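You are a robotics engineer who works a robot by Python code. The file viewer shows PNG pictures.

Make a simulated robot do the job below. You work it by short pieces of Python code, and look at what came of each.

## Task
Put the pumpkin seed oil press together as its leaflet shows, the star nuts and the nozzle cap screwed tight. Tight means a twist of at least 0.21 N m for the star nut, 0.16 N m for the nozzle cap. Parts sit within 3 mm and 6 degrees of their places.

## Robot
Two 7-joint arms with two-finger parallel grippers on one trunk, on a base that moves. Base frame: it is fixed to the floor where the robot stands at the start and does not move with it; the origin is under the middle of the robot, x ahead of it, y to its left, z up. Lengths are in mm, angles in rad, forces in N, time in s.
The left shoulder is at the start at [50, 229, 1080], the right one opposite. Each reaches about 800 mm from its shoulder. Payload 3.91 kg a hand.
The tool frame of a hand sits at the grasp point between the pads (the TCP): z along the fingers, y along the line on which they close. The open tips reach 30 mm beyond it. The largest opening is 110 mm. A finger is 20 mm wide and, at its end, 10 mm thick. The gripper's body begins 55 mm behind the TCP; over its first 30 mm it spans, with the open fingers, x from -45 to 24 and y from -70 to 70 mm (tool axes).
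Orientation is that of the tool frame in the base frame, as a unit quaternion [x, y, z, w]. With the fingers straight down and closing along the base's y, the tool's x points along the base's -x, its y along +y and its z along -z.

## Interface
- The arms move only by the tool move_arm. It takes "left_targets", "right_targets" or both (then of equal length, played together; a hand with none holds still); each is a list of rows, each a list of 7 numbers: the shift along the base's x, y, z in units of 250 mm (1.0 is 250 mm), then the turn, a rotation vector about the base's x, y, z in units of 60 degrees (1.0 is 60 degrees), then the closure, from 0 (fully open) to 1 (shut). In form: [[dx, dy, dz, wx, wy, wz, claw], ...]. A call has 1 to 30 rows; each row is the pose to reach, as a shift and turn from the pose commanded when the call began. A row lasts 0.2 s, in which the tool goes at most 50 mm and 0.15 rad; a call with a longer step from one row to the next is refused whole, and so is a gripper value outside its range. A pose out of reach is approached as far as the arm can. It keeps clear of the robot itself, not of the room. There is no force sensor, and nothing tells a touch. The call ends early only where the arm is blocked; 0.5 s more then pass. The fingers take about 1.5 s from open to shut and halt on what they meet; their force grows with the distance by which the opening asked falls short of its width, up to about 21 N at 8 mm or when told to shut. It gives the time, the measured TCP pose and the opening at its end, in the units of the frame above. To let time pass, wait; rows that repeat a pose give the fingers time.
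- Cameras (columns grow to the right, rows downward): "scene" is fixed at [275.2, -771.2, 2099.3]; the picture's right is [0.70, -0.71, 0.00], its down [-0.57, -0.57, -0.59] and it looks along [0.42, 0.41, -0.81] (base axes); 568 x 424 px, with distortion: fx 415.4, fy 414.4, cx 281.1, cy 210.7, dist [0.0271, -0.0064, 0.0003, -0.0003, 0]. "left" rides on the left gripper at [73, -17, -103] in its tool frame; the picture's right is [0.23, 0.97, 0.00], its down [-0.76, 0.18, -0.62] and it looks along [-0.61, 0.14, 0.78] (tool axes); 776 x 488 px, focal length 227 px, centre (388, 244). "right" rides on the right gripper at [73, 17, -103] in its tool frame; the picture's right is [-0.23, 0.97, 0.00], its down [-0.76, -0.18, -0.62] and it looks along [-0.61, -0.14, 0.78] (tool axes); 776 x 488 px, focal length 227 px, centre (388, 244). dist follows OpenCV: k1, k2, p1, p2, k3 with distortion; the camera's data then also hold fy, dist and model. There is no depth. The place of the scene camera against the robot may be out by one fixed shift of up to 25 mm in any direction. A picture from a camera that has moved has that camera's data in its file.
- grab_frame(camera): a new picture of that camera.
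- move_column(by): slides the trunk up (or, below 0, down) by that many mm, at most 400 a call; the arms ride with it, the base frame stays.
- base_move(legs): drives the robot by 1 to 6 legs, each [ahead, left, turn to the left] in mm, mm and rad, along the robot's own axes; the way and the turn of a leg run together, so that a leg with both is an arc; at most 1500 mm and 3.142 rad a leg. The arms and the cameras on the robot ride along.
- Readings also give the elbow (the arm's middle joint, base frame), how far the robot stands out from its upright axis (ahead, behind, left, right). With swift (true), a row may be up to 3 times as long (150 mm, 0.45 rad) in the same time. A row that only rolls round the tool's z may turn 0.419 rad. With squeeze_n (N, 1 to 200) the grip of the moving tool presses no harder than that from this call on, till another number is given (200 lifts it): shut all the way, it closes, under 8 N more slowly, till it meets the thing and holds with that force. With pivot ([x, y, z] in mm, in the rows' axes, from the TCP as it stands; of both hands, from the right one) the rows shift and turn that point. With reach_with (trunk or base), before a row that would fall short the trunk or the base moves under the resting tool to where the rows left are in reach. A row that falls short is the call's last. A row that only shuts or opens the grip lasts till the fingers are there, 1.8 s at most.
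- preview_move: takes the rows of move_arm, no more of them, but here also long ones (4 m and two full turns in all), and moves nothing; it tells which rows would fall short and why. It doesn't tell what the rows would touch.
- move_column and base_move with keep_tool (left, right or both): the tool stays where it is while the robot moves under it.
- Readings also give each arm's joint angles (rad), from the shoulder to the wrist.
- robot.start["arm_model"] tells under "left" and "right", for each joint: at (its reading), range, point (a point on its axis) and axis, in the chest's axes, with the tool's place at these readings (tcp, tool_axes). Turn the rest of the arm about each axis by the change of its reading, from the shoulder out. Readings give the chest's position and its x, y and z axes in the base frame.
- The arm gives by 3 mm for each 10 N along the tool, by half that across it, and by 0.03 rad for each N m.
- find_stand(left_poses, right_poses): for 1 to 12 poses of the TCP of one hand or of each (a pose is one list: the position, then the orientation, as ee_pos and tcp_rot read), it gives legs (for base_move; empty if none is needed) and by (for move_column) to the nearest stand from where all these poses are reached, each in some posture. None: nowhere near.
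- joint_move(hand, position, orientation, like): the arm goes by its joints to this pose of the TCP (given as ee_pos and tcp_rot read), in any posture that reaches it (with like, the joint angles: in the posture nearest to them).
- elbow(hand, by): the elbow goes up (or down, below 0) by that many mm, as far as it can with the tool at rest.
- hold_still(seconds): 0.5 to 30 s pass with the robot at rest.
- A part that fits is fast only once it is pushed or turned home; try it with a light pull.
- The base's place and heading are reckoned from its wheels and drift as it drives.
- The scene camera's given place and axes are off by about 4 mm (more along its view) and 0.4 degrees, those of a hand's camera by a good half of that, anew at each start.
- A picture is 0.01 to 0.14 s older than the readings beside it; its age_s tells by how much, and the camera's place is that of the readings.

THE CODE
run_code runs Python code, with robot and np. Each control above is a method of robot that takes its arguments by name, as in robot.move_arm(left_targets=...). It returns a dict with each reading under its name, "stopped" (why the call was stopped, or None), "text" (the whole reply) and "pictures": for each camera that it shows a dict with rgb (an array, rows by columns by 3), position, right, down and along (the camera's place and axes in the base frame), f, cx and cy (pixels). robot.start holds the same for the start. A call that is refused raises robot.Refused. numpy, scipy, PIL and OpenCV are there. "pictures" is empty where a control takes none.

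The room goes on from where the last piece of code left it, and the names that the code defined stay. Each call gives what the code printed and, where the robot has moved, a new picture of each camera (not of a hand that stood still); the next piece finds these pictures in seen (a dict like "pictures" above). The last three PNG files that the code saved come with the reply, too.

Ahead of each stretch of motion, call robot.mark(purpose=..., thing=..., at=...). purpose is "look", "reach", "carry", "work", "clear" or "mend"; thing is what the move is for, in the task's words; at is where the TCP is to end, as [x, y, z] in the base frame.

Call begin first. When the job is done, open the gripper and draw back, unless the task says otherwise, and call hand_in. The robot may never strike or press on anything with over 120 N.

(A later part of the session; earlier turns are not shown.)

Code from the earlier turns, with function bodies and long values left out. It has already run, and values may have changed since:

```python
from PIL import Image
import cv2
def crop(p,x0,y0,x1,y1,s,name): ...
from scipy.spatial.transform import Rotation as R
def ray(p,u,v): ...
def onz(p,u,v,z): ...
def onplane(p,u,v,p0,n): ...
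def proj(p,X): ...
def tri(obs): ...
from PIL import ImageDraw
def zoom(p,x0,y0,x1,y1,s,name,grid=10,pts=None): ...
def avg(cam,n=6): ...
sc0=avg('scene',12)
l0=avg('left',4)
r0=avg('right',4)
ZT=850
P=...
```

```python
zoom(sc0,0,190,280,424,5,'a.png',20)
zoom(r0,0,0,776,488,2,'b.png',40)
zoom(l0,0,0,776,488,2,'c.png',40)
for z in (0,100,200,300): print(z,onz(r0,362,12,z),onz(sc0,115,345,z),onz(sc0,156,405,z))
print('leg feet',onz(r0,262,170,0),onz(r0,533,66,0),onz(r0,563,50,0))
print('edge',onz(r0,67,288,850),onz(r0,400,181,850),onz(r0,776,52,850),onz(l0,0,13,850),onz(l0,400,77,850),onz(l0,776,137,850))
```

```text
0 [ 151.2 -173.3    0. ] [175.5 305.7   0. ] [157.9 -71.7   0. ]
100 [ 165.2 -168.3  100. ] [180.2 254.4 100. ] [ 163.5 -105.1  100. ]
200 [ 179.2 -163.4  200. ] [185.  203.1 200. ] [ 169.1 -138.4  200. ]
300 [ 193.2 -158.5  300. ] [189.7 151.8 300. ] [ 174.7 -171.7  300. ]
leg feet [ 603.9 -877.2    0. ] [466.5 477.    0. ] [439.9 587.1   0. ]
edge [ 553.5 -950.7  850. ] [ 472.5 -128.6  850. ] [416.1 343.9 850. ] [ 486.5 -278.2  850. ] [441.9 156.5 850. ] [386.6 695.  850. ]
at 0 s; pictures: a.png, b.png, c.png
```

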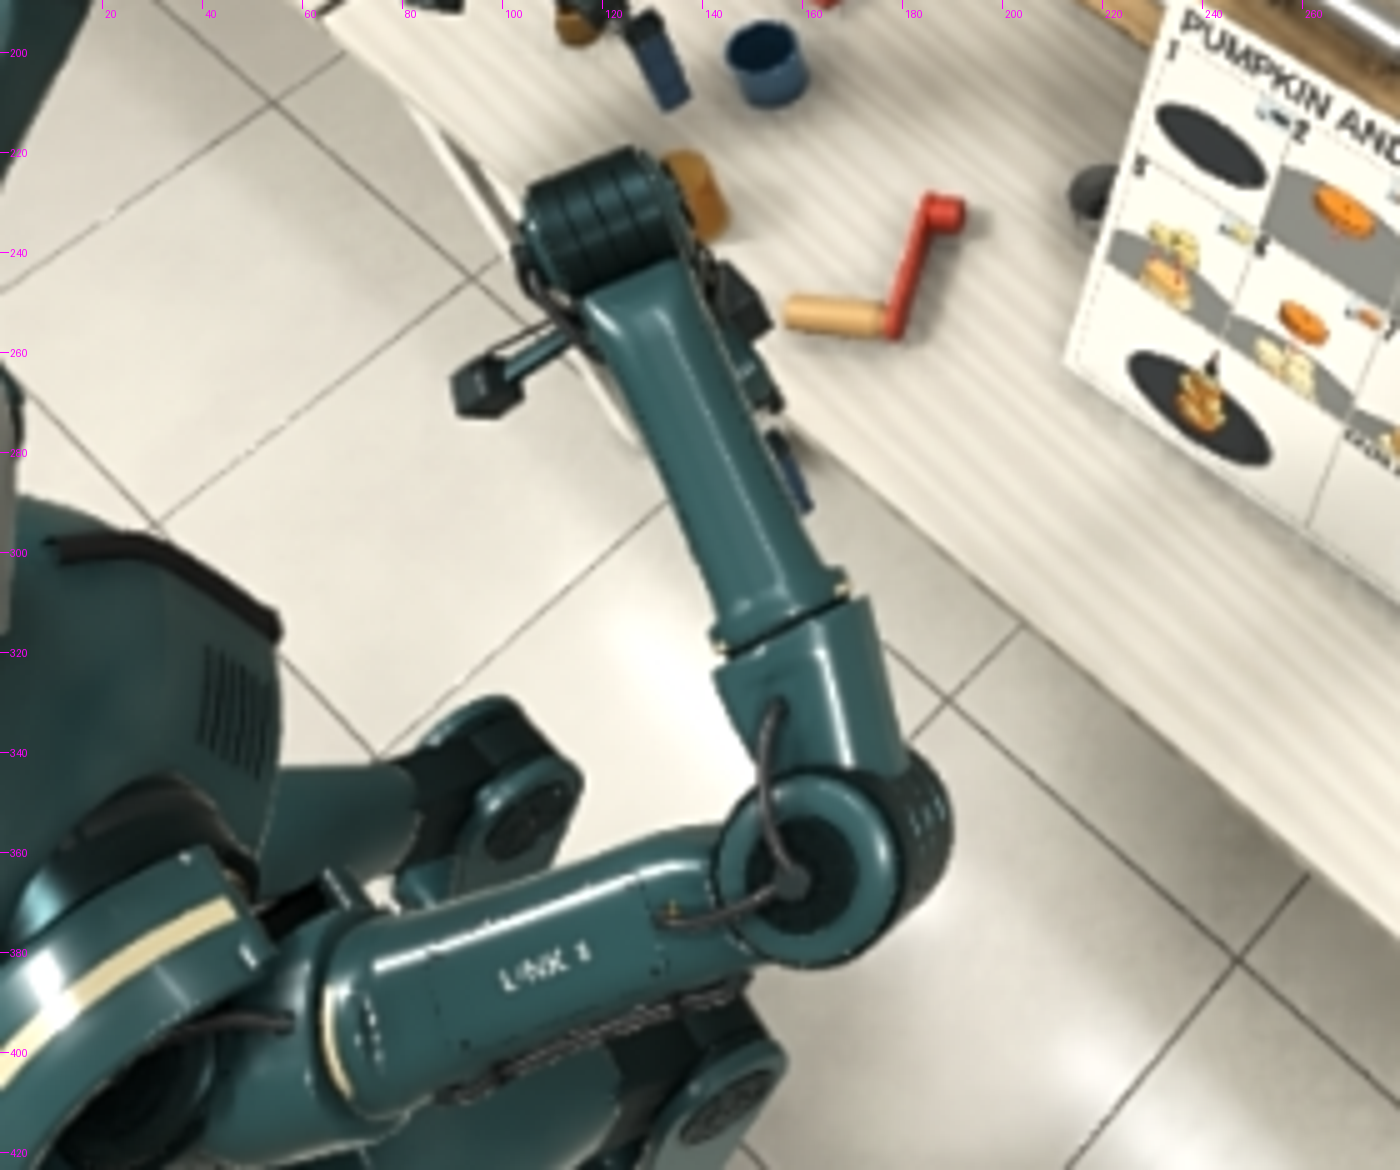

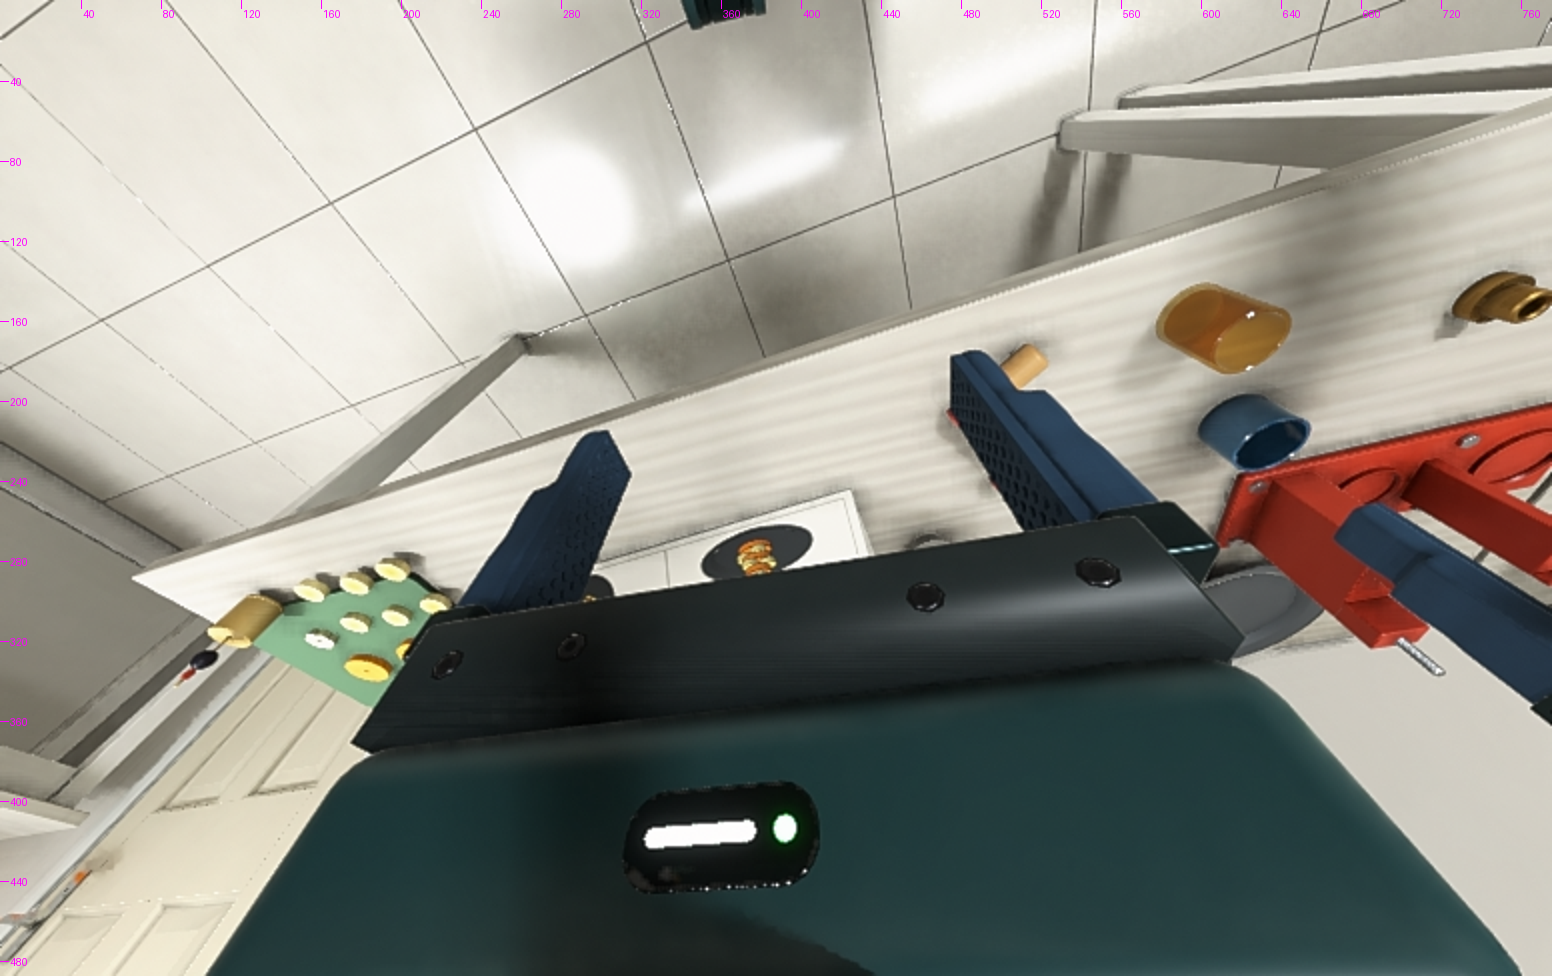

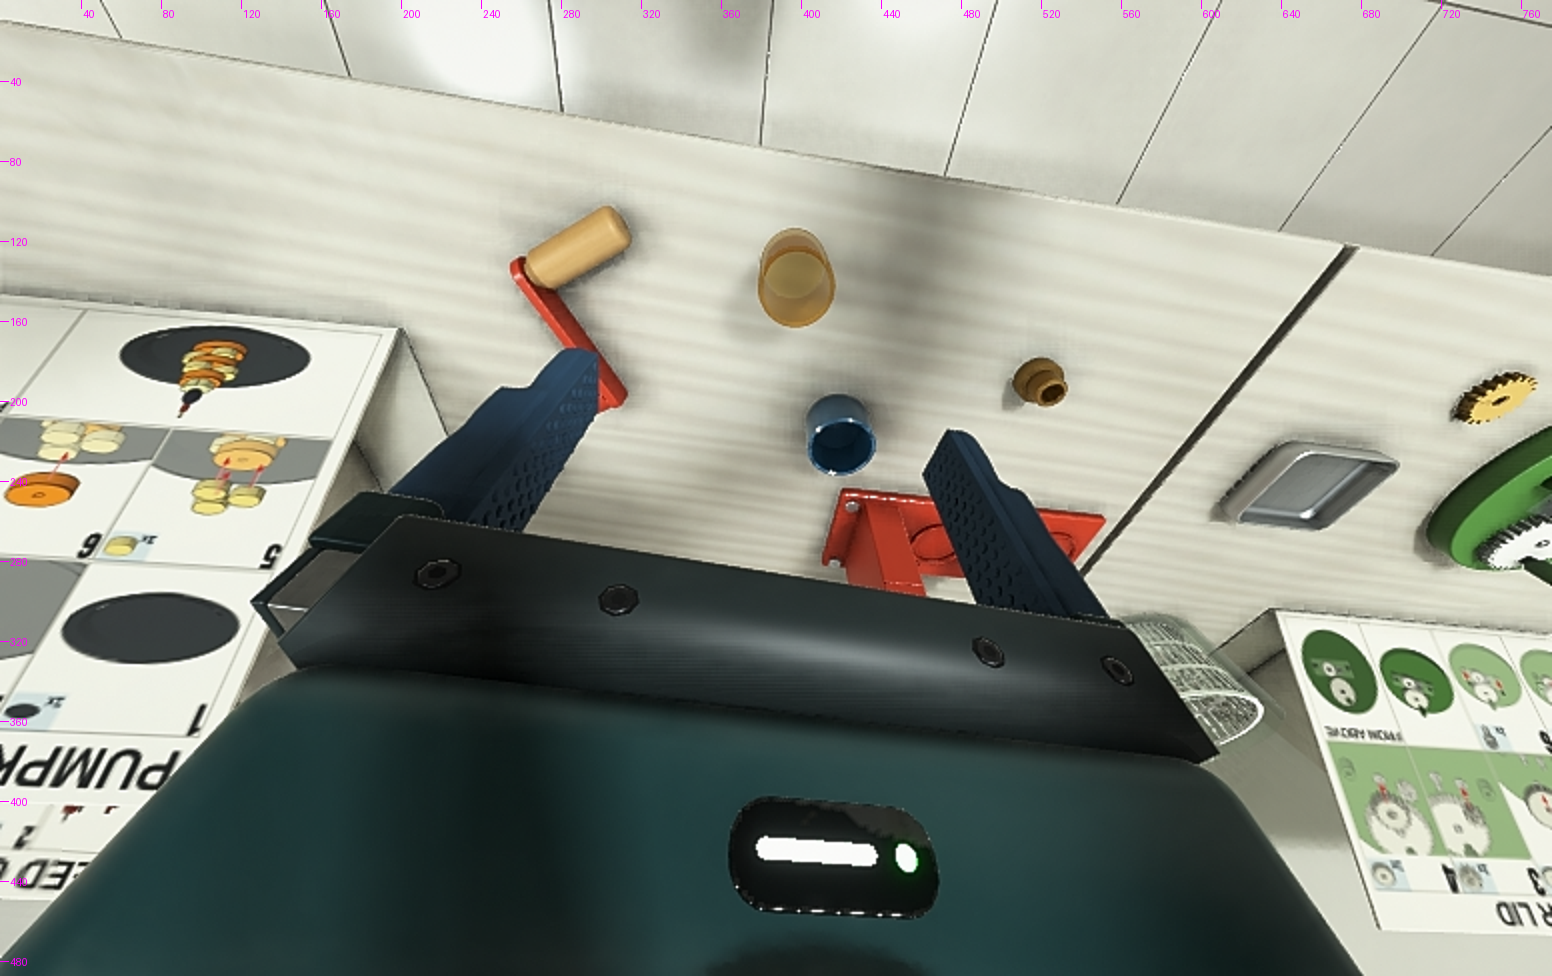

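```python
import time
AM=robot.start['arm_model']
def fk(hand,q):
    m=AM[hand]; T=np.eye(4); pts=[]
    for i in range(7):
        a=np.array(m['axis'][i]); a/=np.linalg.norm(a); p=np.array(m['point'][i])
        pts.append(T[:3,:3]@p+T[:3,3])
        Ri=R.from_rotvec(a*(q[i]-m['at'][i])).as_matrix()
        Ti=np.eye(4);Ti[:3,:3]=Ri;Ti[:3,3]=p-Ri@p
        T=T@Ti
    Rt=T[:3,:3]@np.array(m['tool_axes']).T
    return T[:3,:3]@np.array(m['tcp'])+T[:3,3],Rt,np.array(pts)
from scipy.optimize import least_squares
def ik(hand,pos,Rm,q0,base=(0,0,0),cz=1080,w=0.02):
    Rb=R.from_euler('z',base[2]).as_matrix()
    p=Rb.T@(np.array(pos)-np.array([base[0],base[1],cz])); Rt=Rb.T@Rm
    rg=np.array(AM[hand]['range'])
    q0=np.clip(q0,rg[:,0]+0.021,rg[:,1]-0.021)
    def f(q):
        a,b,_=fk(hand,q)
        return np.r_[(a-p)/10,R.from_matrix(b@Rt.T).as_rotvec()*30,w*(q-q0)]
    s=least_squares(f,q0,bounds=(rg[:,0]+0.02,rg[:,1]-0.02))
    r=f(s.x)
    return s.x,np.linalg.norm(r[:3])*10,np.linalg.norm(r[3:6])/30
def Rzx(z,x):
    z=np.array(z,float);z/=np.linalg.norm(z);x=np.array(x,float);x=x-z*(x@z);x/=np.linalg.norm(x)
    return np.array([x,np.cross(z,x),z]).T
def pose(p,Rm): return list(map(float,p))+list(map(float,R.from_matrix(Rm).as_quat()))
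DOWN=Rzx([0,0,-1],[-1,0,0])
for h in ('left','right'):
    print(h,robot.find_stand(**{h+'_poses':[pose([1104,-869,880],DOWN)]}))
    print(h,robot.find_stand(**{h+'_poses':[pose([930,-30,900],DOWN)]}))
    print(h,robot.find_stand(**{h+'_poses':[pose([987,-730,880],DOWN)]}))
zoom(r0,0,230,240,488,5,'a.png',20)
for uv in [(0,222),(90,277),(0,245),(75,290),(40,408),(0,385),(10,382)]: print(uv,onz(r0,*uv,0))
print(onz(sc0,466,396,0),onz(sc0,505,423,0),onz(sc0,560,410,0))
```

```text
left {'stopped': None, 'text': 'legs: [[825.0, -1200.0, 0.0]]\nby: 0.0', 'legs': [[825.0, -1200.0, 0.0]], 'by': 0.0, 'pictures': {}}
left {'stopped': None, 'text': 'legs: [[225.0, -75.0, 0.0], [0.0, 0.0, -1.047]]\nby: 0.0', 'legs': [[225.0, -75.0, 0.0], [0.0, 0.0, -1.047]], 'by': 0.0, 'pictures': {}}
left {'stopped': None, 'text': 'legs: [[300.0, -675.0, 0.0], [0.0, 0.0, -1.047]]\nby: 0.0', 'legs': [[300.0, -675.0, 0.0], [0.0, 0.0, -1.047]], 'by': 0.0, 'pictures': {}}
right {'stopped': None, 'text': 'legs: [[825.0, -1200.0, 0.0], [0.0, 0.0, 1.047]]\nby: 0.0', 'legs': [[825.0, -1200.0, 0.0], [0.0, 0.0, 1.047]], 'by': 0.0, 'pictures': {}}
right {'stopped': None, 'text': 'legs: [[225.0, 0.0, 0.0], [0.0, 0.0, 1.047]]\nby: 0.0', 'legs': [[225.0, 0.0, 0.0], [0.0, 0.0, 1.047]], 'by': 0.0, 'pictures': {}}
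right {'stopped': None, 'text': 'legs: [[300.0, -525.0, 0.0], [0.0, 0.0, 1.047]]\nby: 0.0', 'legs': [[300.0, -525.0, 0.0], [0.0, 0.0, 1.047]], 'by': 0.0, 'pictures': {}}
(0, 222) [  525.8 -2672.3     0. ]
(90, 277) [ 1049.6 -2633.      0. ]
(0, 245) [  661.8 -2907.      0. ]
(75, 290) [ 1141.7 -2906.6     0. ]
(40, 408) [ 3245.6 -6495.6     0. ]
(0, 385) [ 2422.5 -5945.8     0. ]
(10, 382) [ 2379.8 -5692.8     0. ]
[ 1204.2 -1069.1     0. ] [ 1226.7 -1250.3     0. ] [ 1454.5 -1400.5     0. ]
at 0 s; pictures: scene, a.png
```

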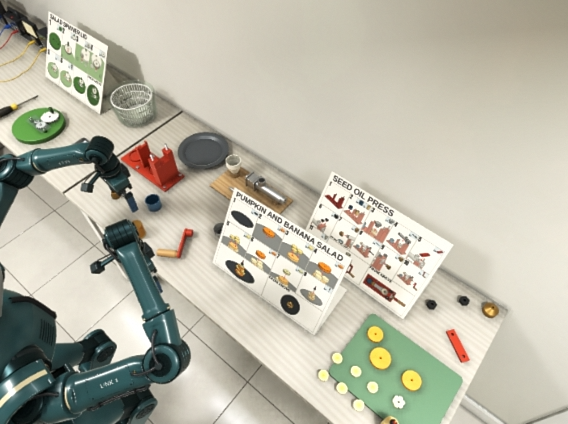

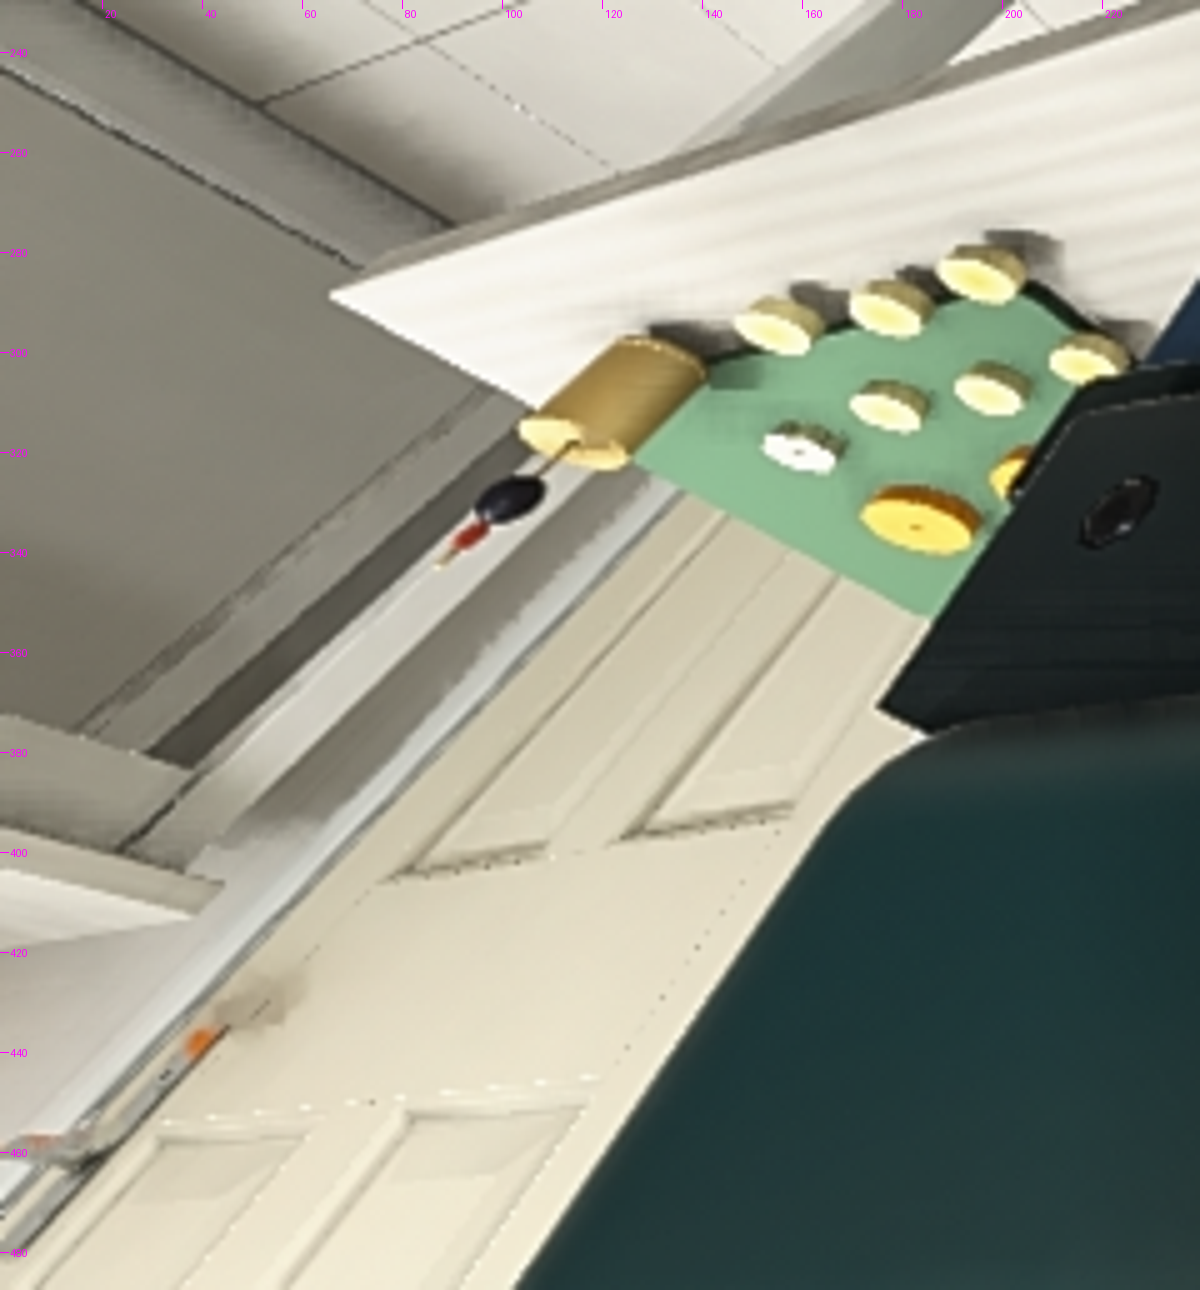

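```python
import pickle
from scipy.spatial.transform import Slerp
ST={'last':robot.start}
CMD={}
PICS=[]
def meas(h,r=None):
    r=r or ST['last']; return np.array(r[h+'_ee_pos'],float),R.from_quat(r[h+'_tcp_rot']).as_matrix()
def sync(h=None):
    for k in ([h] if h else ['left','right']):
        p,Rm=meas(k); CMD[k]=[p,Rm,CMD[k][2] if k in CMD else 0.0]
sync()
def claw(w): return float(np.clip(1-w/110,0,1))
def rep(r):
    ST['last']=r
    print('t',r['time_s'],'stopped',r['stopped'],'base',r['robot x, y, heading'],'chest z',r['chest position'][2])
    for h in ('left','right'):
        p,Rm=meas(h)
        print(' ',h,p,'err',p-CMD[h][0],'%.1fdeg'%np.degrees(R.from_matrix(Rm@CMD[h][1].T).magnitude()),'w',r[h+'_width'],'elbow',r[h+'_elbow'],'q',r[h+'_joint angles'])
def sample(h,wps,v,w,n=None,ease=True):
    # wps: list of (pos,Rm,claw); None keeps the previous value
    P=[CMD[h][0]];Q=[CMD[h][1]];C=[CMD[h][2]]
    for x in wps:
        P.append(np.array(x[0],float) if x[0] is not None else P[-1]);Q.append(x[1] if x[1] is not None else Q[-1]);C.append(x[2] if len(x)>2 and x[2] is not None else C[-1])
    d=[]
    for i,x in enumerate(wps):
        vv=x[3] if len(x)>3 else v
        d.append(max(np.linalg.norm(P[i+1]-P[i])/vv,R.from_matrix(Q[i+1]@Q[i].T).magnitude()/w,1e-3))
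    T=np.r_[0,np.cumsum(d)]; tot=T[-1]
    ramp=min(2.0,tot) if ease else 0
    N=int(np.ceil(tot+ramp-1e-6))
    if n: N=max(N,n)
    N=max(N,1)
    t=np.arange(1,N+1)/N*(tot+ramp)
    if ramp>0:
        s=np.where(t<ramp,t*t/(2*ramp),np.where(t>tot,tot-(tot+ramp-t)**2/(2*ramp),t-ramp/2))
    else: s=t
    s=np.clip(s,0,tot)
    sl=Slerp(T,R.from_matrix(np.array(Q)))
    pos=np.array([np.interp(s,T,np.array(P)[:,k]) for k in range(3)]).T
    return list(zip(pos,sl(s).as_matrix(),np.interp(s,T,C)))
def torows(h,pts):
    p0,R0,_=CMD[h]; rows=[]
    for p,Rm,c in pts:
        rows.append([float(a) for a in np.r_[(p-p0)/250,R.from_matrix(Rm@R0.T).as_rotvec()/(np.pi/3),np.clip(c,0,1)]])
    return rows
def plan(left=None,right=None,v=40,w=0.13,ease=True):
    W={k:x for k,x in (('left',left),('right',right)) if x}
    n=max(len(sample(h,W[h],v,w,None,ease)) for h in W)
    return {h:sample(h,W[h],v,w,n,ease) for h in W}
def prev(left=None,right=None,v=40,w=0.13):
    pl=plan(left,right,v,w); n=len(next(iter(pl.values())))
    idx=np.unique(np.linspace(0,n-1,min(n,30)).round().astype(int))
    r=robot.preview_move(**{h+'_targets':torows(h,[pl[h][i] for i in idx]) for h in pl}); print(n,'rows:',r['text']); return r
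def play(pl,quiet=False,**kw):
    n=len(next(iter(pl.values()))); k=int(np.ceil(n/30)); cuts=np.linspace(0,n,k+1).round().astype(int)
    for a,b in zip(cuts[:-1],cuts[1:]):
        r=robot.move_arm(**{h+'_targets':torows(h,pl[h][a:b]) for h in pl},**kw)
        for h in pl: CMD[h]=[pl[h][b-1][0].copy(),pl[h][b-1][1].copy(),float(pl[h][b-1][2])]
        ST['last']=r
        if r['stopped'] or 'short' in r['text']:
            print('!!',r['text']); break
    if not quiet: rep(r)
    return r
def go(left=None,right=None,v=40,w=0.13,ease=True,quiet=False,**kw): return play(plan(left,right,v,w,ease),quiet,**kw)
def grip(h,width,**kw):
    c=claw(width); r=robot.move_arm(**{h+'_targets':[[0,0,0,0,0,0,c]]},**kw); CMD[h][2]=c; rep(r); return r
def drive(legs,**kw):
    r=robot.base_move(legs=legs,**kw); ST['last']=r; sync(); rep(r); return r
def snap(cam,n=3):
    p=avg(cam,n); r=ST['last']
    if cam!='scene': p['tp'],p['tR']=meas(cam); p['w']=r[cam+'_width']
    p['cam']=cam; p['base']=list(r['robot x, y, heading']); p['id']=len(PICS); PICS.append(p); return p
for p,c in ((l0,'left'),(r0,'right'),(sc0,'scene')):
    if c!='scene': p['tp'],p['tR']=meas(c); p['w']=110
    p['cam']=c;p['base']=[0,0,0];p['id']=len(PICS);PICS.append(p)
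CAMT={}
for p in (l0,r0):
    CAMT[p['cam']]=(p['tR'].T@(p['position']-p['tp']),p['tR'].T@np.array([p['right'],p['down'],p['along']]).T)
    print(p['cam'],CAMT[p['cam']][0],np.round(CAMT[p['cam']][1],3).tolist())
def vcam(h,tp,tR):
    t,Rc=CAMT[h]; M=tR@Rc
    return dict(position=tp+tR@t,right=M[:,0],down=M[:,1],along=M[:,2],f=226.8,cx=388.,cy=244.)
def Rypr(yaw,pitch=0,roll=0):
    # fingers down, pitched toward heading yaw (deg), rolled about the fingers
    return R.from_euler('z',yaw,degrees=True).as_matrix()@R.from_euler('y',-pitch,degrees=True).as_matrix()@DOWN@R.from_euler('z',roll,degrees=True).as_matrix()
LEAF=np.array([[1016,-263,1100],[1045,-684,1100],[889,-693,850],[860,-273,850]])
Rl=Rypr(-8,32); tp=np.array([905,-400,1160.])
c=vcam('right',tp,Rl); print(c['position'],proj(c,LEAF))
q,e1,e2=ik('right',tp,Rl,np.array(robot.start['right_joint angles']),(190,0,0.25)); print(np.round(q,2).tolist(),e1,e2,fk('right',q)[2][3])
```

```text
left [  74.2  -18.1 -103.6] [[0.228, -0.762, -0.607], [0.974, 0.178, 0.142], [-0.001, -0.623, 0.782]]
right [  74.6   17.7 -102.5] [[-0.227, -0.762, -0.606], [0.974, -0.178, -0.141], [-0.001, -0.622, 0.783]]
[ 791.  -366.1 1207.4] [[ 556.3  181.9]
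 [ 240.4  272. ]
 [ 146.4   67.2]
 [ 482.6 -230.7]]
[2.16, 0.84, -1.84, 0.66, -1.57, 1.43, -2.98] 0.5742808543388274 0.0015964431468542526 [ 237.1 -446.9  118.3]
at 0 s; pictures: none, as the robot has not moved
```

```python
best=[]
q0=np.array(robot.start['right_joint angles'])
for x in (860,890,920):
  for y in (-380,-420):
    for z in (1160,1190):
      for yaw in (-40,-25,-10):
        for pit in (15,25):
          for roll in (-30,-15,0,15):
            Rl=Rypr(yaw,pit,roll); tp=np.array([x,y,z],float); c=vcam('right',tp,Rl); uv=proj(c,LEAF)
            lim=290-(uv[:,0]-215)*(32/355)
            viol=max(np.max(-uv[:,1]),np.max(uv[:,1]-lim),np.max(-uv[:,0]),np.max(uv[:,0]-776))
            wr=tp-190*Rl[:,2]; d=np.linalg.norm(wr-np.array([295,-210,1130]))
            if viol<15 and d<600: best.append((round(np.linalg.norm(c['position']-LEAF.mean(0))),round(viol),round(d),x,y,z,yaw,pit,roll))
best.sort(); print(*best[:15],sep='\n')
```

```text
(325, 8, 562, 860, -420, 1160, -10, 25, -30)
(330, 14, 561, 860, -420, 1160, -25, 25, -30)
(335, 2, 549, 860, -380, 1160, -10, 25, -30)
(335, 7, 594, 860, -420, 1160, -10, 15, -15)
(339, 14, 549, 860, -380, 1160, -10, 25, -15)
(342, 6, 549, 860, -380, 1160, -25, 25, -30)
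(346, 6, 582, 860, -380, 1160, -10, 15, -15)
(347, 14, 582, 860, -380, 1160, -25, 15, -30)
(349, 5, 573, 860, -420, 1190, -10, 25, -30)
(357, 10, 561, 860, -380, 1190, -10, 25, -30)
(364, 0, 593, 860, -380, 1190, -10, 15, -30)
(369, -10, 593, 860, -380, 1190, -10, 15, -15)
(371, -8, 594, 860, -380, 1190, -25, 15, -30)
(374, 11, 594, 860, -380, 1190, -25, 15, -15)
(375, 7, 597, 860, -380, 1190, -40, 15, -30)
at 0 s; pictures: none, as the robot has not moved
```

```python
print(tri([(r0,720,335),(sc0,150.3,154.5)]),tri([(r0,699,319.5),(sc0,152.3,160)]))
print(tri([(r0,734,219.5),(sc0,136.8,166.6)]),tri([(r0,628.5,242.5),(sc0,164.2,186.7)]))
```

```text
(array([ 666.4,  233. , 1062. ]), [8.2, 8.2]) (array([ 663.5,  227.3, 1041.4]), [7.6, 7.6])
(array([655.8, 406.5, 880.8]), [3.1, 3.1]) (array([672.3, 253.3, 877.6]), [5.4, 5.4])
at 0 s; pictures: none, as the robot has not moved
```

```python
robot.mark(purpose='look',thing='leaflet of the seed oil press',at=[860,-410,1165])
r=robot.move_column(by=50); ST['last']=r; sync(); rep(r)
# an arc that ends at about (190,0) with heading 0.25
drive([[190,-22,0.25]])
l1=snap('left'); r1=snap('right'); s1=snap('scene')
wp=[([670,-150,1195],Rypr(5,8,-8)),([860,-410,1165],Rypr(-10,25,-25))]
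prev(right=wp)
```

```text
t 1.2 stopped None base [-1.0, -1.9, 0.004] chest z 1130.9
  left [ 506.   156.5 1142.4] err [0. 0. 0.] 0.0deg w 109.7 elbow [308.8, 367.0, 1234.2] q [1.946, 0.511, -1.503, 1.335, -1.3, 1.885, -2.262]
  right [ 395.8 -131.5 1153.9] err [0. 0. 0.] 0.0deg w 110.0 elbow [306.4, -387.6, 1210.3] q [1.845, 0.59, -1.211, 1.77, -1.213, 2.011, -1.838]
t 3.0 stopped None base [193.0, 3.2, 0.249] chest z 1130.8
  left [ 642.   279.8 1142.5] err [0. 0. 0.] 0.0deg w 109.7 elbow [400.0, 430.0, 1233.6] q [1.946, 0.51, -1.503, 1.335, -1.3, 1.887, -2.262]
  right [ 606.9  -26.4 1154.4] err [0. 0. 0.] 0.0deg w 110.0 elbow [583.0, -295.9, 1212.7] q [1.847, 0.588, -1.211, 1.768, -1.213, 2.011, -1.838]
14 rows: right hand would fall short: row 12, 13, 14 (row 12: joint 7 at its end (1 is at the shoulder); short by 40.0 mm and 0.035 rad; another posture of the arm reaches the last pose; with reach_with the robot looks for a place from which the rows are in reach)
at 3 s; pictures: scene, right, left
```

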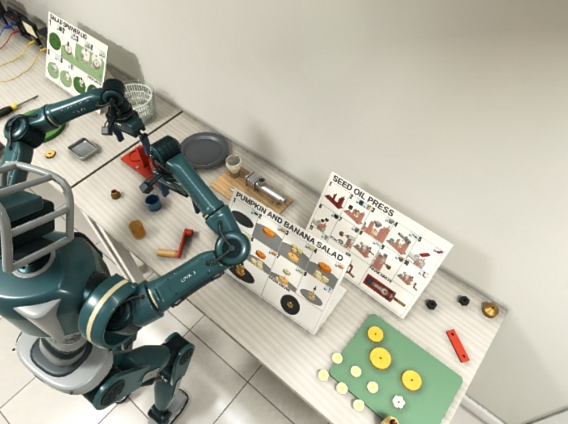

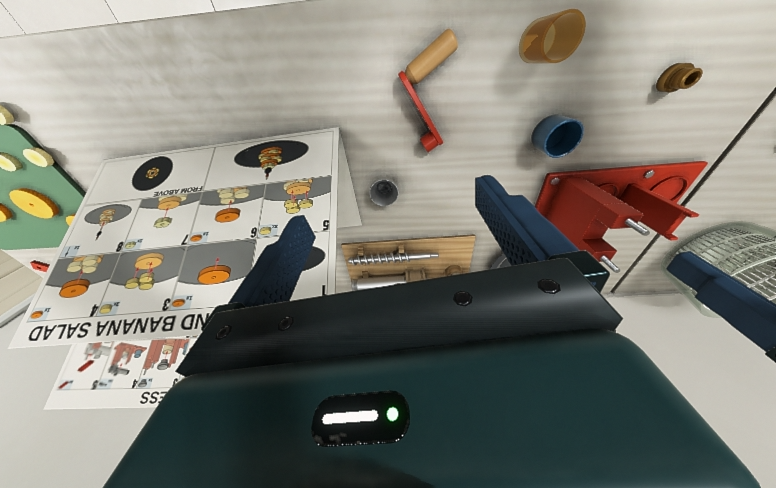

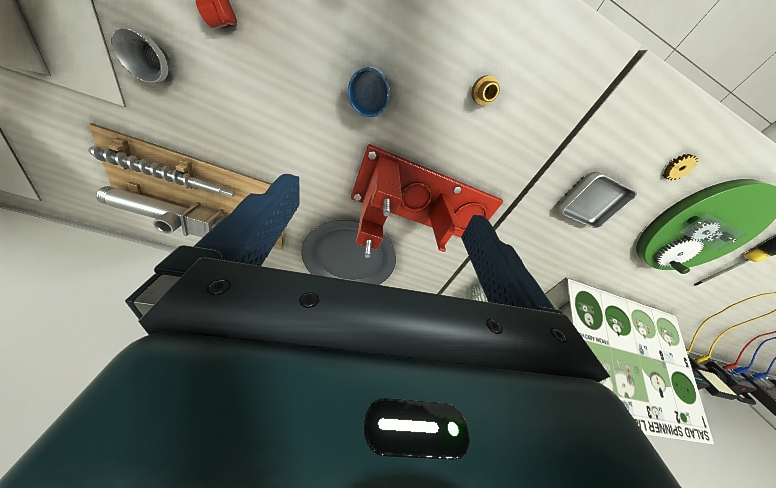

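```python
def base(): return ST['last']['robot x, y, heading']
def qnow(h): return np.array(ST['last'][h+'_joint angles'])
best=[]
for x in (840,870):
  for y in (-360,-400,-440):
    for z in (1160,1190):
      for yaw in (-40,-25,-10,5):
        for pit in (15,25,32):
          for tot in (10,20,30,40):
            roll=yaw-tot
            Rl=Rypr(yaw,pit,roll); tp=np.array([x,y,z],float); c=vcam('right',tp,Rl); uv=proj(c,LEAF)
            lim=290-(uv[:,0]-215)*(32/355)
            viol=max(np.max(-uv[:,1]),np.max(uv[:,1]-lim),np.max(-uv[:,0]),np.max(uv[:,0]-776))
            wr=tp-190*Rl[:,2]; d=np.linalg.norm(wr-np.array([298,-207,1130]))
            if viol<15 and d<585: best.append((round(np.linalg.norm(c['position']-LEAF.mean(0))),round(viol),round(d),x,y,z,yaw,pit,roll))
best.sort()
for b in best[:14]:
    q,e1,e2=ik('right',b[3:6],Rypr(*b[6:]),qnow('right'),base(),1131); print(b,np.round(q,2).tolist(),round(e1,1))
zoom(l1,330,120,520,290,7,'a.png',10)
zoom(l1,70,10,300,260,5,'b.png',10)
zoom(r1,510,130,720,300,6.5,'c.png',10)
```

```text
(314, 10, 584, 870, -440, 1160, 5, 25, -15) [2.41, 1.17, -2.18, 1.3, -1.57, 1.35, -2.98] 55.9
(316, 9, 576, 870, -440, 1160, -10, 25, -30) [2.51, 1.1, -2.37, 1.3, -1.57, 1.31, -2.98] 50.2
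(319, 13, 574, 870, -440, 1160, -25, 25, -35) [2.41, 1.03, -2.29, 1.14, -1.57, 1.39, -2.98] 30.3
(323, 10, 562, 870, -400, 1160, -10, 25, -30) [2.41, 1.07, -2.23, 1.29, -1.57, 1.36, -2.98] 38.9
(329, 5, 562, 870, -400, 1160, -25, 25, -35) [2.33, 0.99, -2.18, 1.12, -1.57, 1.44, -2.98] 18.5
(333, 12, 525, 840, -440, 1160, -25, 32, -35) [2.64, 1.08, -2.53, 1.3, -1.57, 1.29, -2.98] 11.5
(334, 1, 559, 840, -440, 1160, 5, 25, -15) [2.5, 1.22, -2.22, 1.38, -1.57, 1.4, -2.98] 49.7
(336, -10, 559, 840, -440, 1160, 5, 25, -5) [2.32, 1.22, -1.98, 1.24, -1.57, 1.48, -2.98] 31.3
(336, 12, 555, 870, -360, 1160, 5, 25, -5) [2.12, 1.05, -1.77, 1.11, -1.57, 1.5, -2.98] 13.0
(337, 1, 551, 840, -440, 1160, -10, 25, -20) [2.46, 1.16, -2.21, 1.25, -1.57, 1.44, -2.98] 25.9
(339, -3, 543, 840, -400, 1160, 5, 25, -15) [2.37, 1.19, -2.05, 1.38, -1.57, 1.45, -2.98] 37.0
(339, 12, 551, 870, -360, 1160, -10, 25, -20) [2.21, 1.0, -1.95, 1.11, -1.57, 1.48, -2.98] 8.7
(340, 8, 552, 870, -360, 1160, -25, 25, -45) [2.36, 0.96, -2.22, 1.25, -1.57, 1.43, -2.98] 26.1
(341, 13, 584, 870, -360, 1160, -10, 15, -30) [2.17, 1.0, -1.88, 1.18, -1.57, 1.61, -2.98] 43.8
at 3 s; pictures: a.png, b.png, c.png
```

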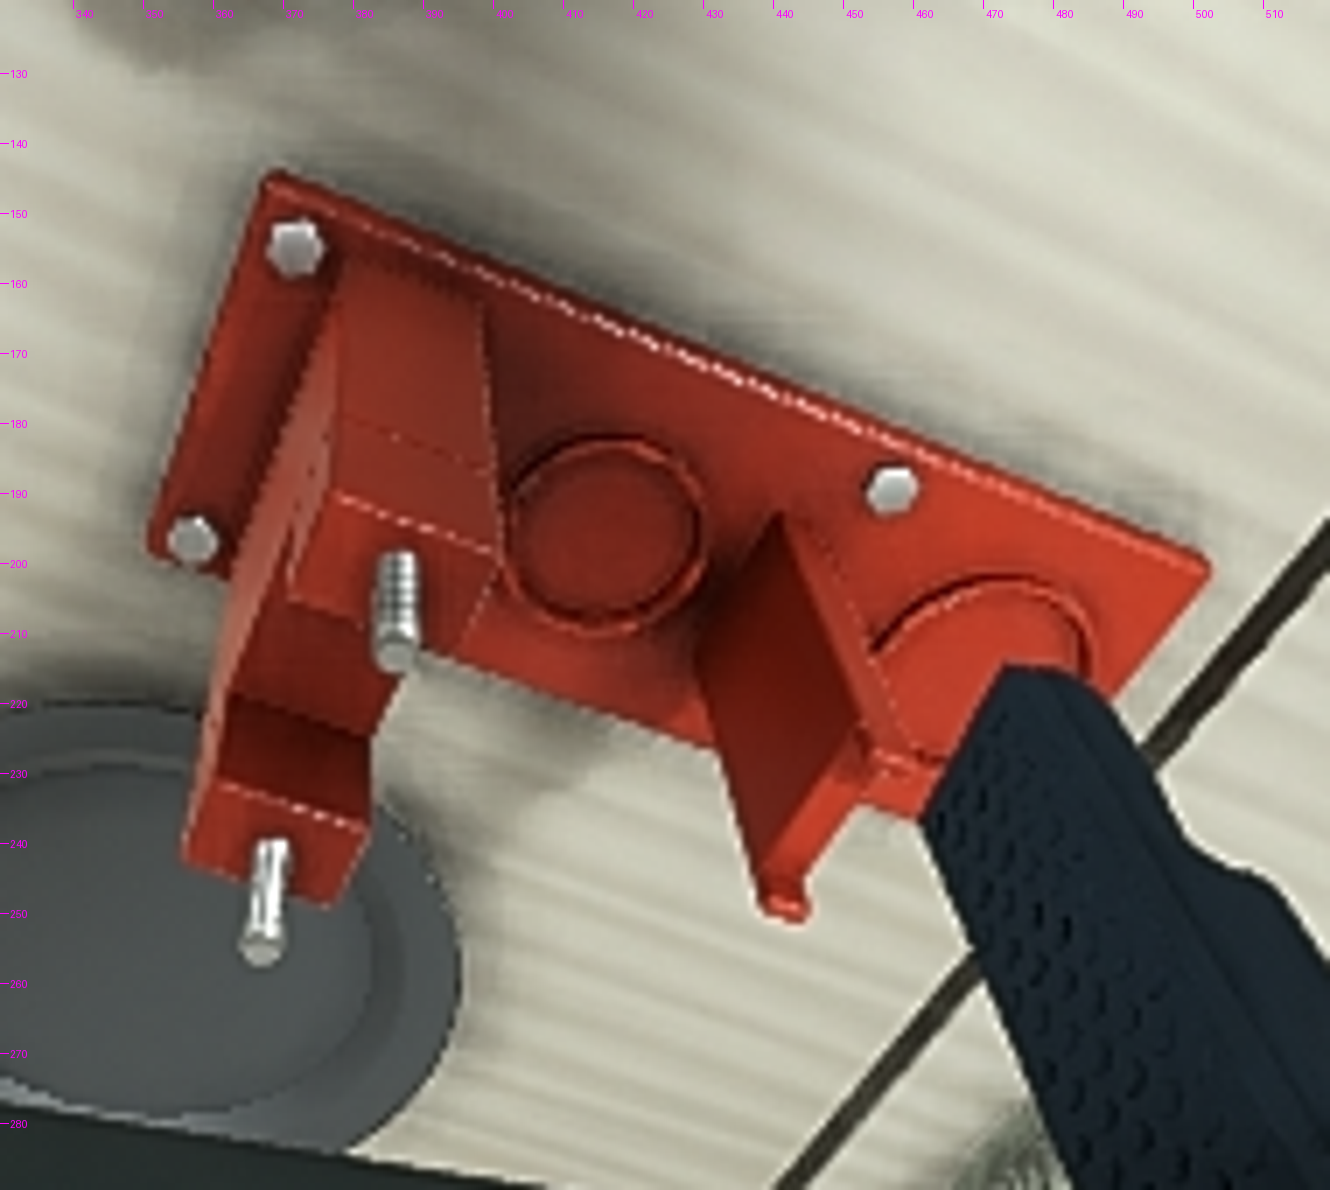

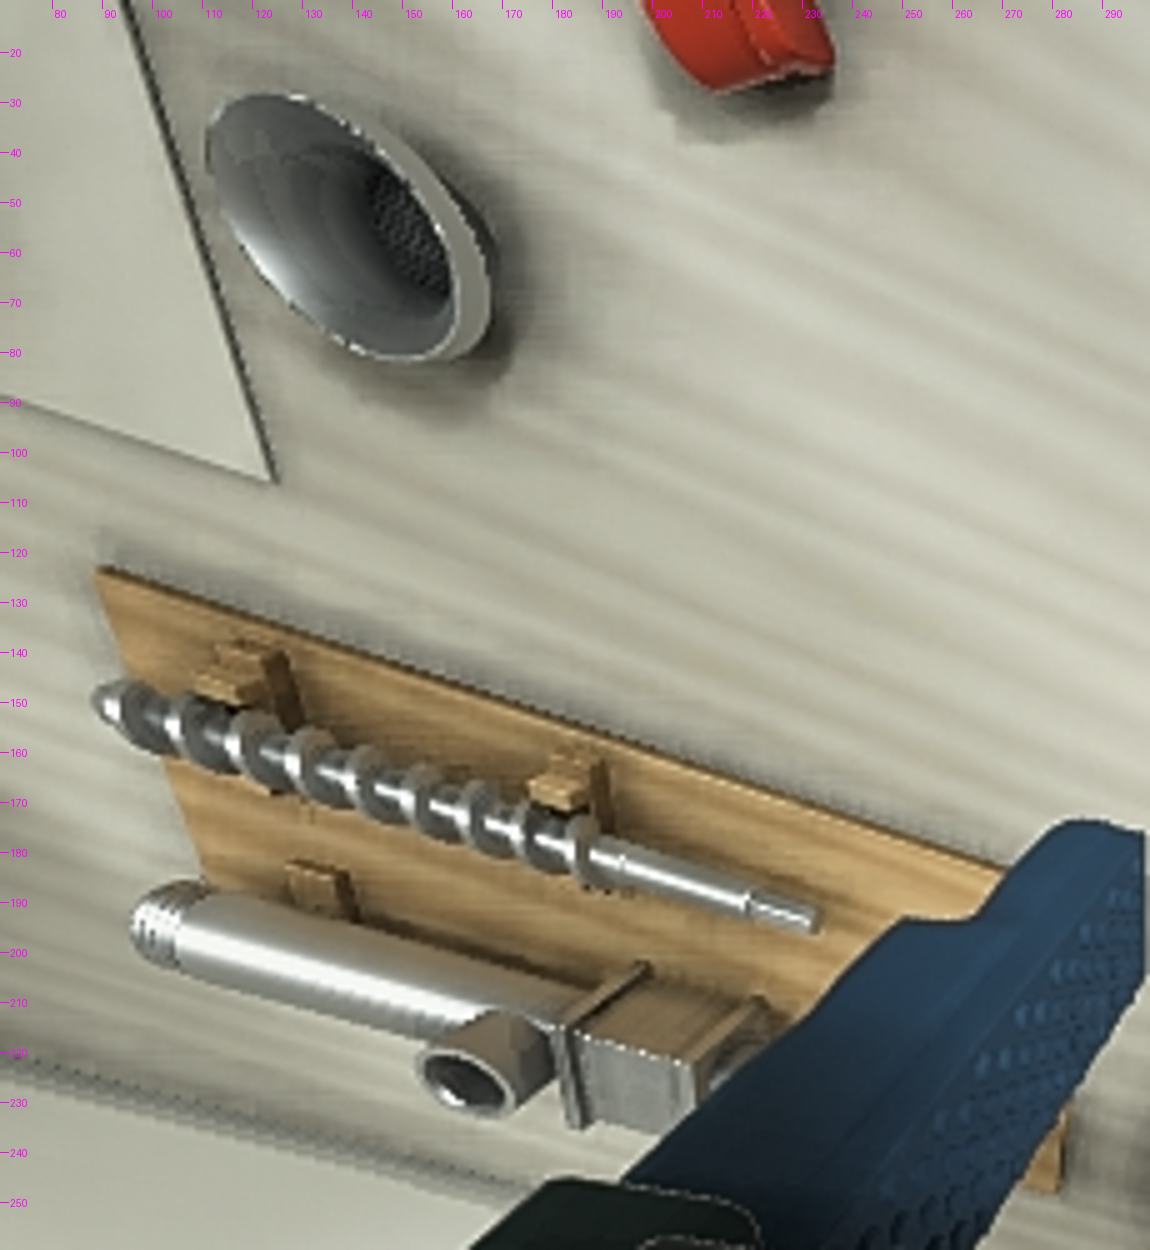

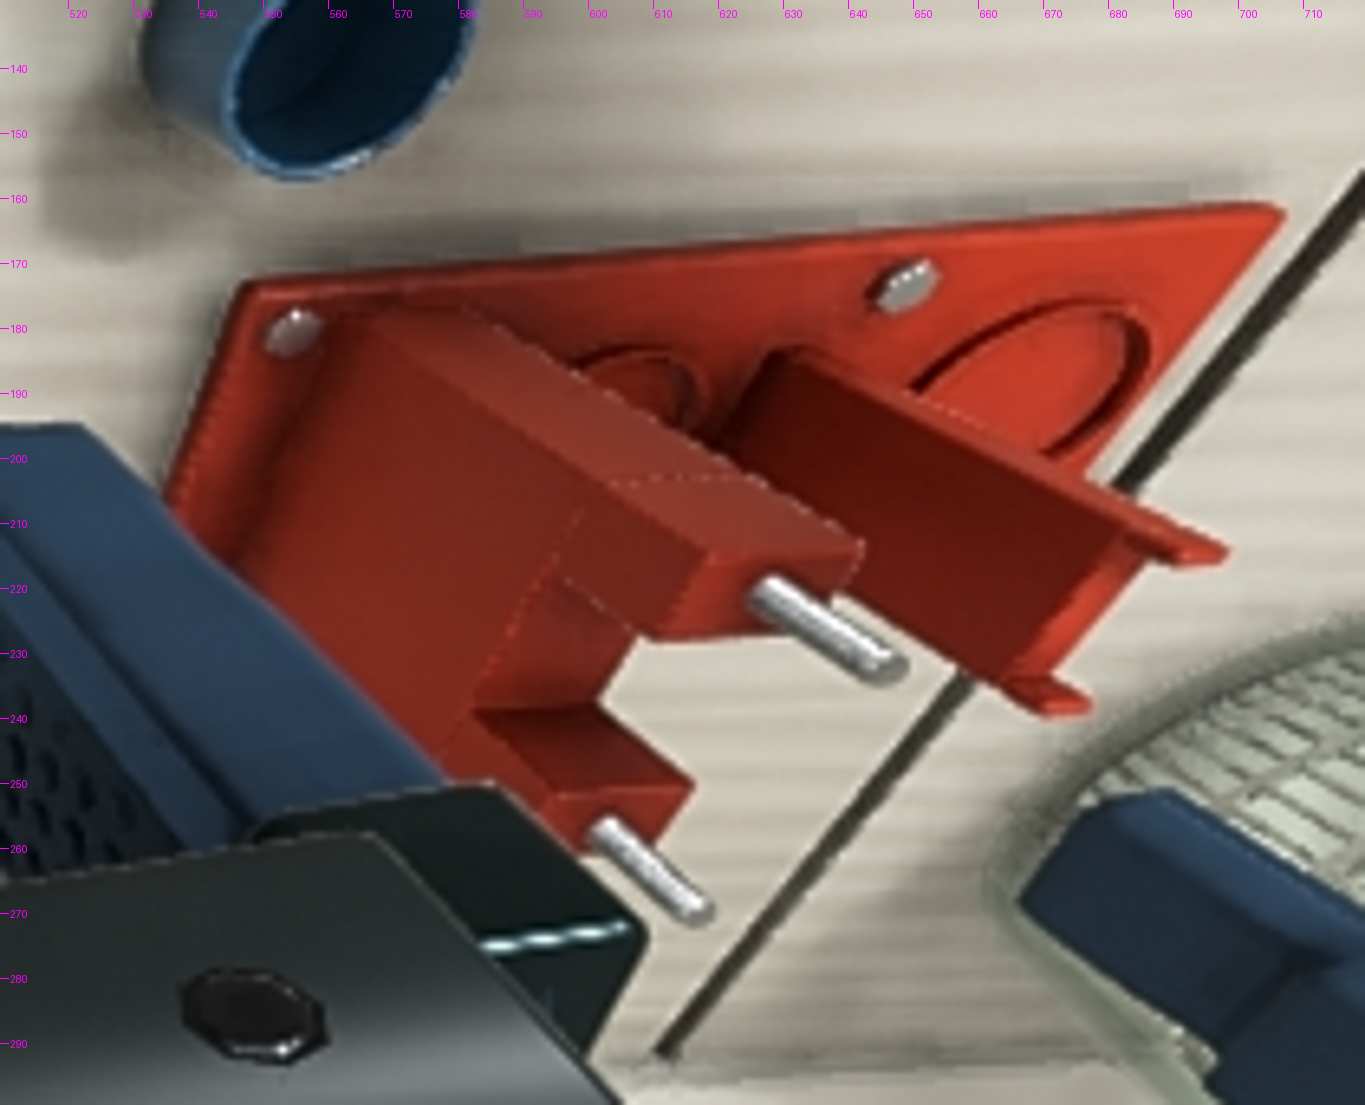

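```python
def free(h,uv):
    u=uv[:,0] if h=='right' else 776-uv[:,0]
    lim=300-(u-215)*(40/355)
    return max(np.max(-uv[:,1]),np.max(uv[:,1]-lim),np.max(-uv[:,0]),np.max(uv[:,0]-776))
LE2=LEAF.copy().astype(float); LE2[0]+=(LEAF[3]-LEAF[0])*0.08; LE2[1]+=(LEAF[2]-LEAF[1])*0.08
best=[]
for x in (820,850,880):
  for y in (-340,-380,-420):
    for z in (1160,1190):
      for yaw in (-60,-45,-30,-15,0):
        for pit in (15,25,35,45):
          for tot in (-120,-100,-80,-60,-45,-30,-15):
            roll=yaw-tot
            Rl=Rypr(yaw,pit,roll); tp=np.array([x,y,z],float); c=vcam('right',tp,Rl); uv=proj(c,LE2)
            if np.min((LE2-c['position'])@c['along'])<50: continue
            viol=free('right',uv)
            wr=tp-190*Rl[:,2]; d=np.linalg.norm(wr-np.array([298,-207,1130]))
            if viol<10 and d<585: best.append((round(np.linalg.norm(c['position']-LEAF.mean(0))),round(viol),round(d),x,y,z,yaw,pit,roll))
best.sort()
for b in best[:20]:
    q,e1,e2=ik('right',b[3:6],Rypr(*b[6:]),qnow('right'),base(),1131); print(b,np.round(q,2).tolist(),round(e1,1))
```

```text
(358, 10, 576, 850, -380, 1160, -45, 15, -30) [2.0, 0.87, -1.58, 0.81, -1.81, 1.84, -2.77] 0.0
(368, -2, 522, 880, -340, 1160, -15, 35, 105) [1.8, 1.02, -1.29, 1.22, -2.01, 1.57, -0.69] 0.0
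(369, 6, 491, 880, -340, 1160, -15, 45, 85) [1.73, 1.11, -1.26, 1.41, -2.12, 1.45, -0.94] 0.0
(370, 5, 491, 880, -340, 1160, -15, 45, 105) [1.7, 1.11, -1.22, 1.41, -2.13, 1.46, -0.6] 0.0
(371, 6, 520, 820, -380, 1160, -45, 25, -30) [1.98, 1.06, -1.51, 1.24, -1.94, 1.85, -2.59] 0.0
(372, 1, 533, 820, -380, 1160, -60, 25, -45) [2.01, 0.99, -1.59, 1.16, -1.95, 1.91, -2.62] 0.0
(374, 6, 548, 880, -380, 1190, 0, 35, 120) [1.87, 1.05, -1.27, 1.05, -1.86, 1.54, -0.86] 0.0
(376, -2, 554, 850, -340, 1160, -60, 25, -45) [2.01, 0.84, -1.65, 1.01, -1.91, 1.86, -2.6] 0.0
(376, 4, 464, 850, -340, 1160, -15, 45, 65) [1.74, 1.19, -1.27, 1.55, -2.1, 1.49, -1.23] 0.0
(379, 3, 464, 850, -340, 1160, -15, 45, 105) [1.69, 1.19, -1.2, 1.55, -2.12, 1.51, -0.55] 0.0
(379, 4, 583, 850, -380, 1190, -15, 15, 0) [2.05, 0.87, -1.52, 0.75, -1.77, 1.83, -2.81] 0.0
(379, 5, 464, 850, -340, 1160, -15, 45, 85) [1.72, 1.19, -1.23, 1.55, -2.11, 1.5, -0.89] 0.0
(380, -2, 584, 850, -380, 1190, -30, 15, -15) [2.06, 0.84, -1.57, 0.74, -1.79, 1.84, -2.81] 0.0
(383, 2, 573, 820, -420, 1190, -45, 15, -30) [2.09, 0.95, -1.57, 0.84, -1.85, 1.91, -2.85] 0.0
(383, 3, 570, 820, -420, 1190, -30, 15, -15) [2.07, 0.99, -1.52, 0.87, -1.83, 1.89, -2.83] 0.0
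(383, 4, 579, 820, -420, 1190, -60, 15, -45) [2.1, 0.9, -1.63, 0.78, -1.86, 1.94, -2.88] 0.0
(383, 8, 570, 820, -420, 1190, -15, 15, 0) [2.06, 1.01, -1.48, 0.87, -1.8, 1.88, -2.83] 0.0
(384, 8, 492, 850, -380, 1190, 0, 45, 100) [1.78, 1.25, -1.19, 1.4, -1.89, 1.41, -1.06] 0.0
(385, 2, 502, 880, -340, 1190, -15, 45, 65) [1.83, 1.08, -1.3, 1.35, -2.09, 1.49, -1.33] 0.0
(387, 1, 501, 820, -340, 1160, -15, 25, 0) [1.9, 1.11, -1.37, 1.35, -1.83, 1.75, -2.47] 0.0
at 3 s; pictures: none, as the robot has not moved
```

```python
wp=[([680,-150,1195],Rypr(-20,6,-22)),([848,-372,1165],Rypr(-45,17,-30))]
r=prev(right=wp)
if 'short' not in r['text']:
    robot.mark(purpose='look',thing='leaflet of the seed oil press',at=[848,-372,1165])
    go(right=wp)
    r2=snap('right',8)
    def rect(p,C,W,H,name,s=1):
        src=proj(p,C).astype(np.float32); dst=np.float32([[0,0],[W,0],[W,H],[0,H]])
        M=cv2.getPerspectiveTransform(src,dst+40)
        im=cv2.warpPerspective(p['rgb'],M,(W+80,H+80),flags=cv2.INTER_LANCZOS4); Image.fromarray(im).save(name); return im
    lf=rect(r2,LEAF,1680,1188,'a.png')
```

```text
13 rows: every row is in reach
t 6.1 stopped None base [193.1, 1.8, 0.253] chest z 1130.1
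  left [ 642.2  279.9 1142.8] err [0.2 0.1 0.3] 0.2deg w 109.7 elbow [402.3, 432.4, 1236.8] q [1.948, 0.51, -1.503, 1.333, -1.3, 1.887, -2.262]
  right [ 848.  -372.4 1163.8] err [ 0.  -0.4 -1.2] 0.3deg w 110.0 elbow [526.1, -376.8, 1247.8] q [2.173, 0.859, -1.946, 0.873, -1.59, 1.728, -2.712]
at 6 s; pictures: scene, right, a.png
```

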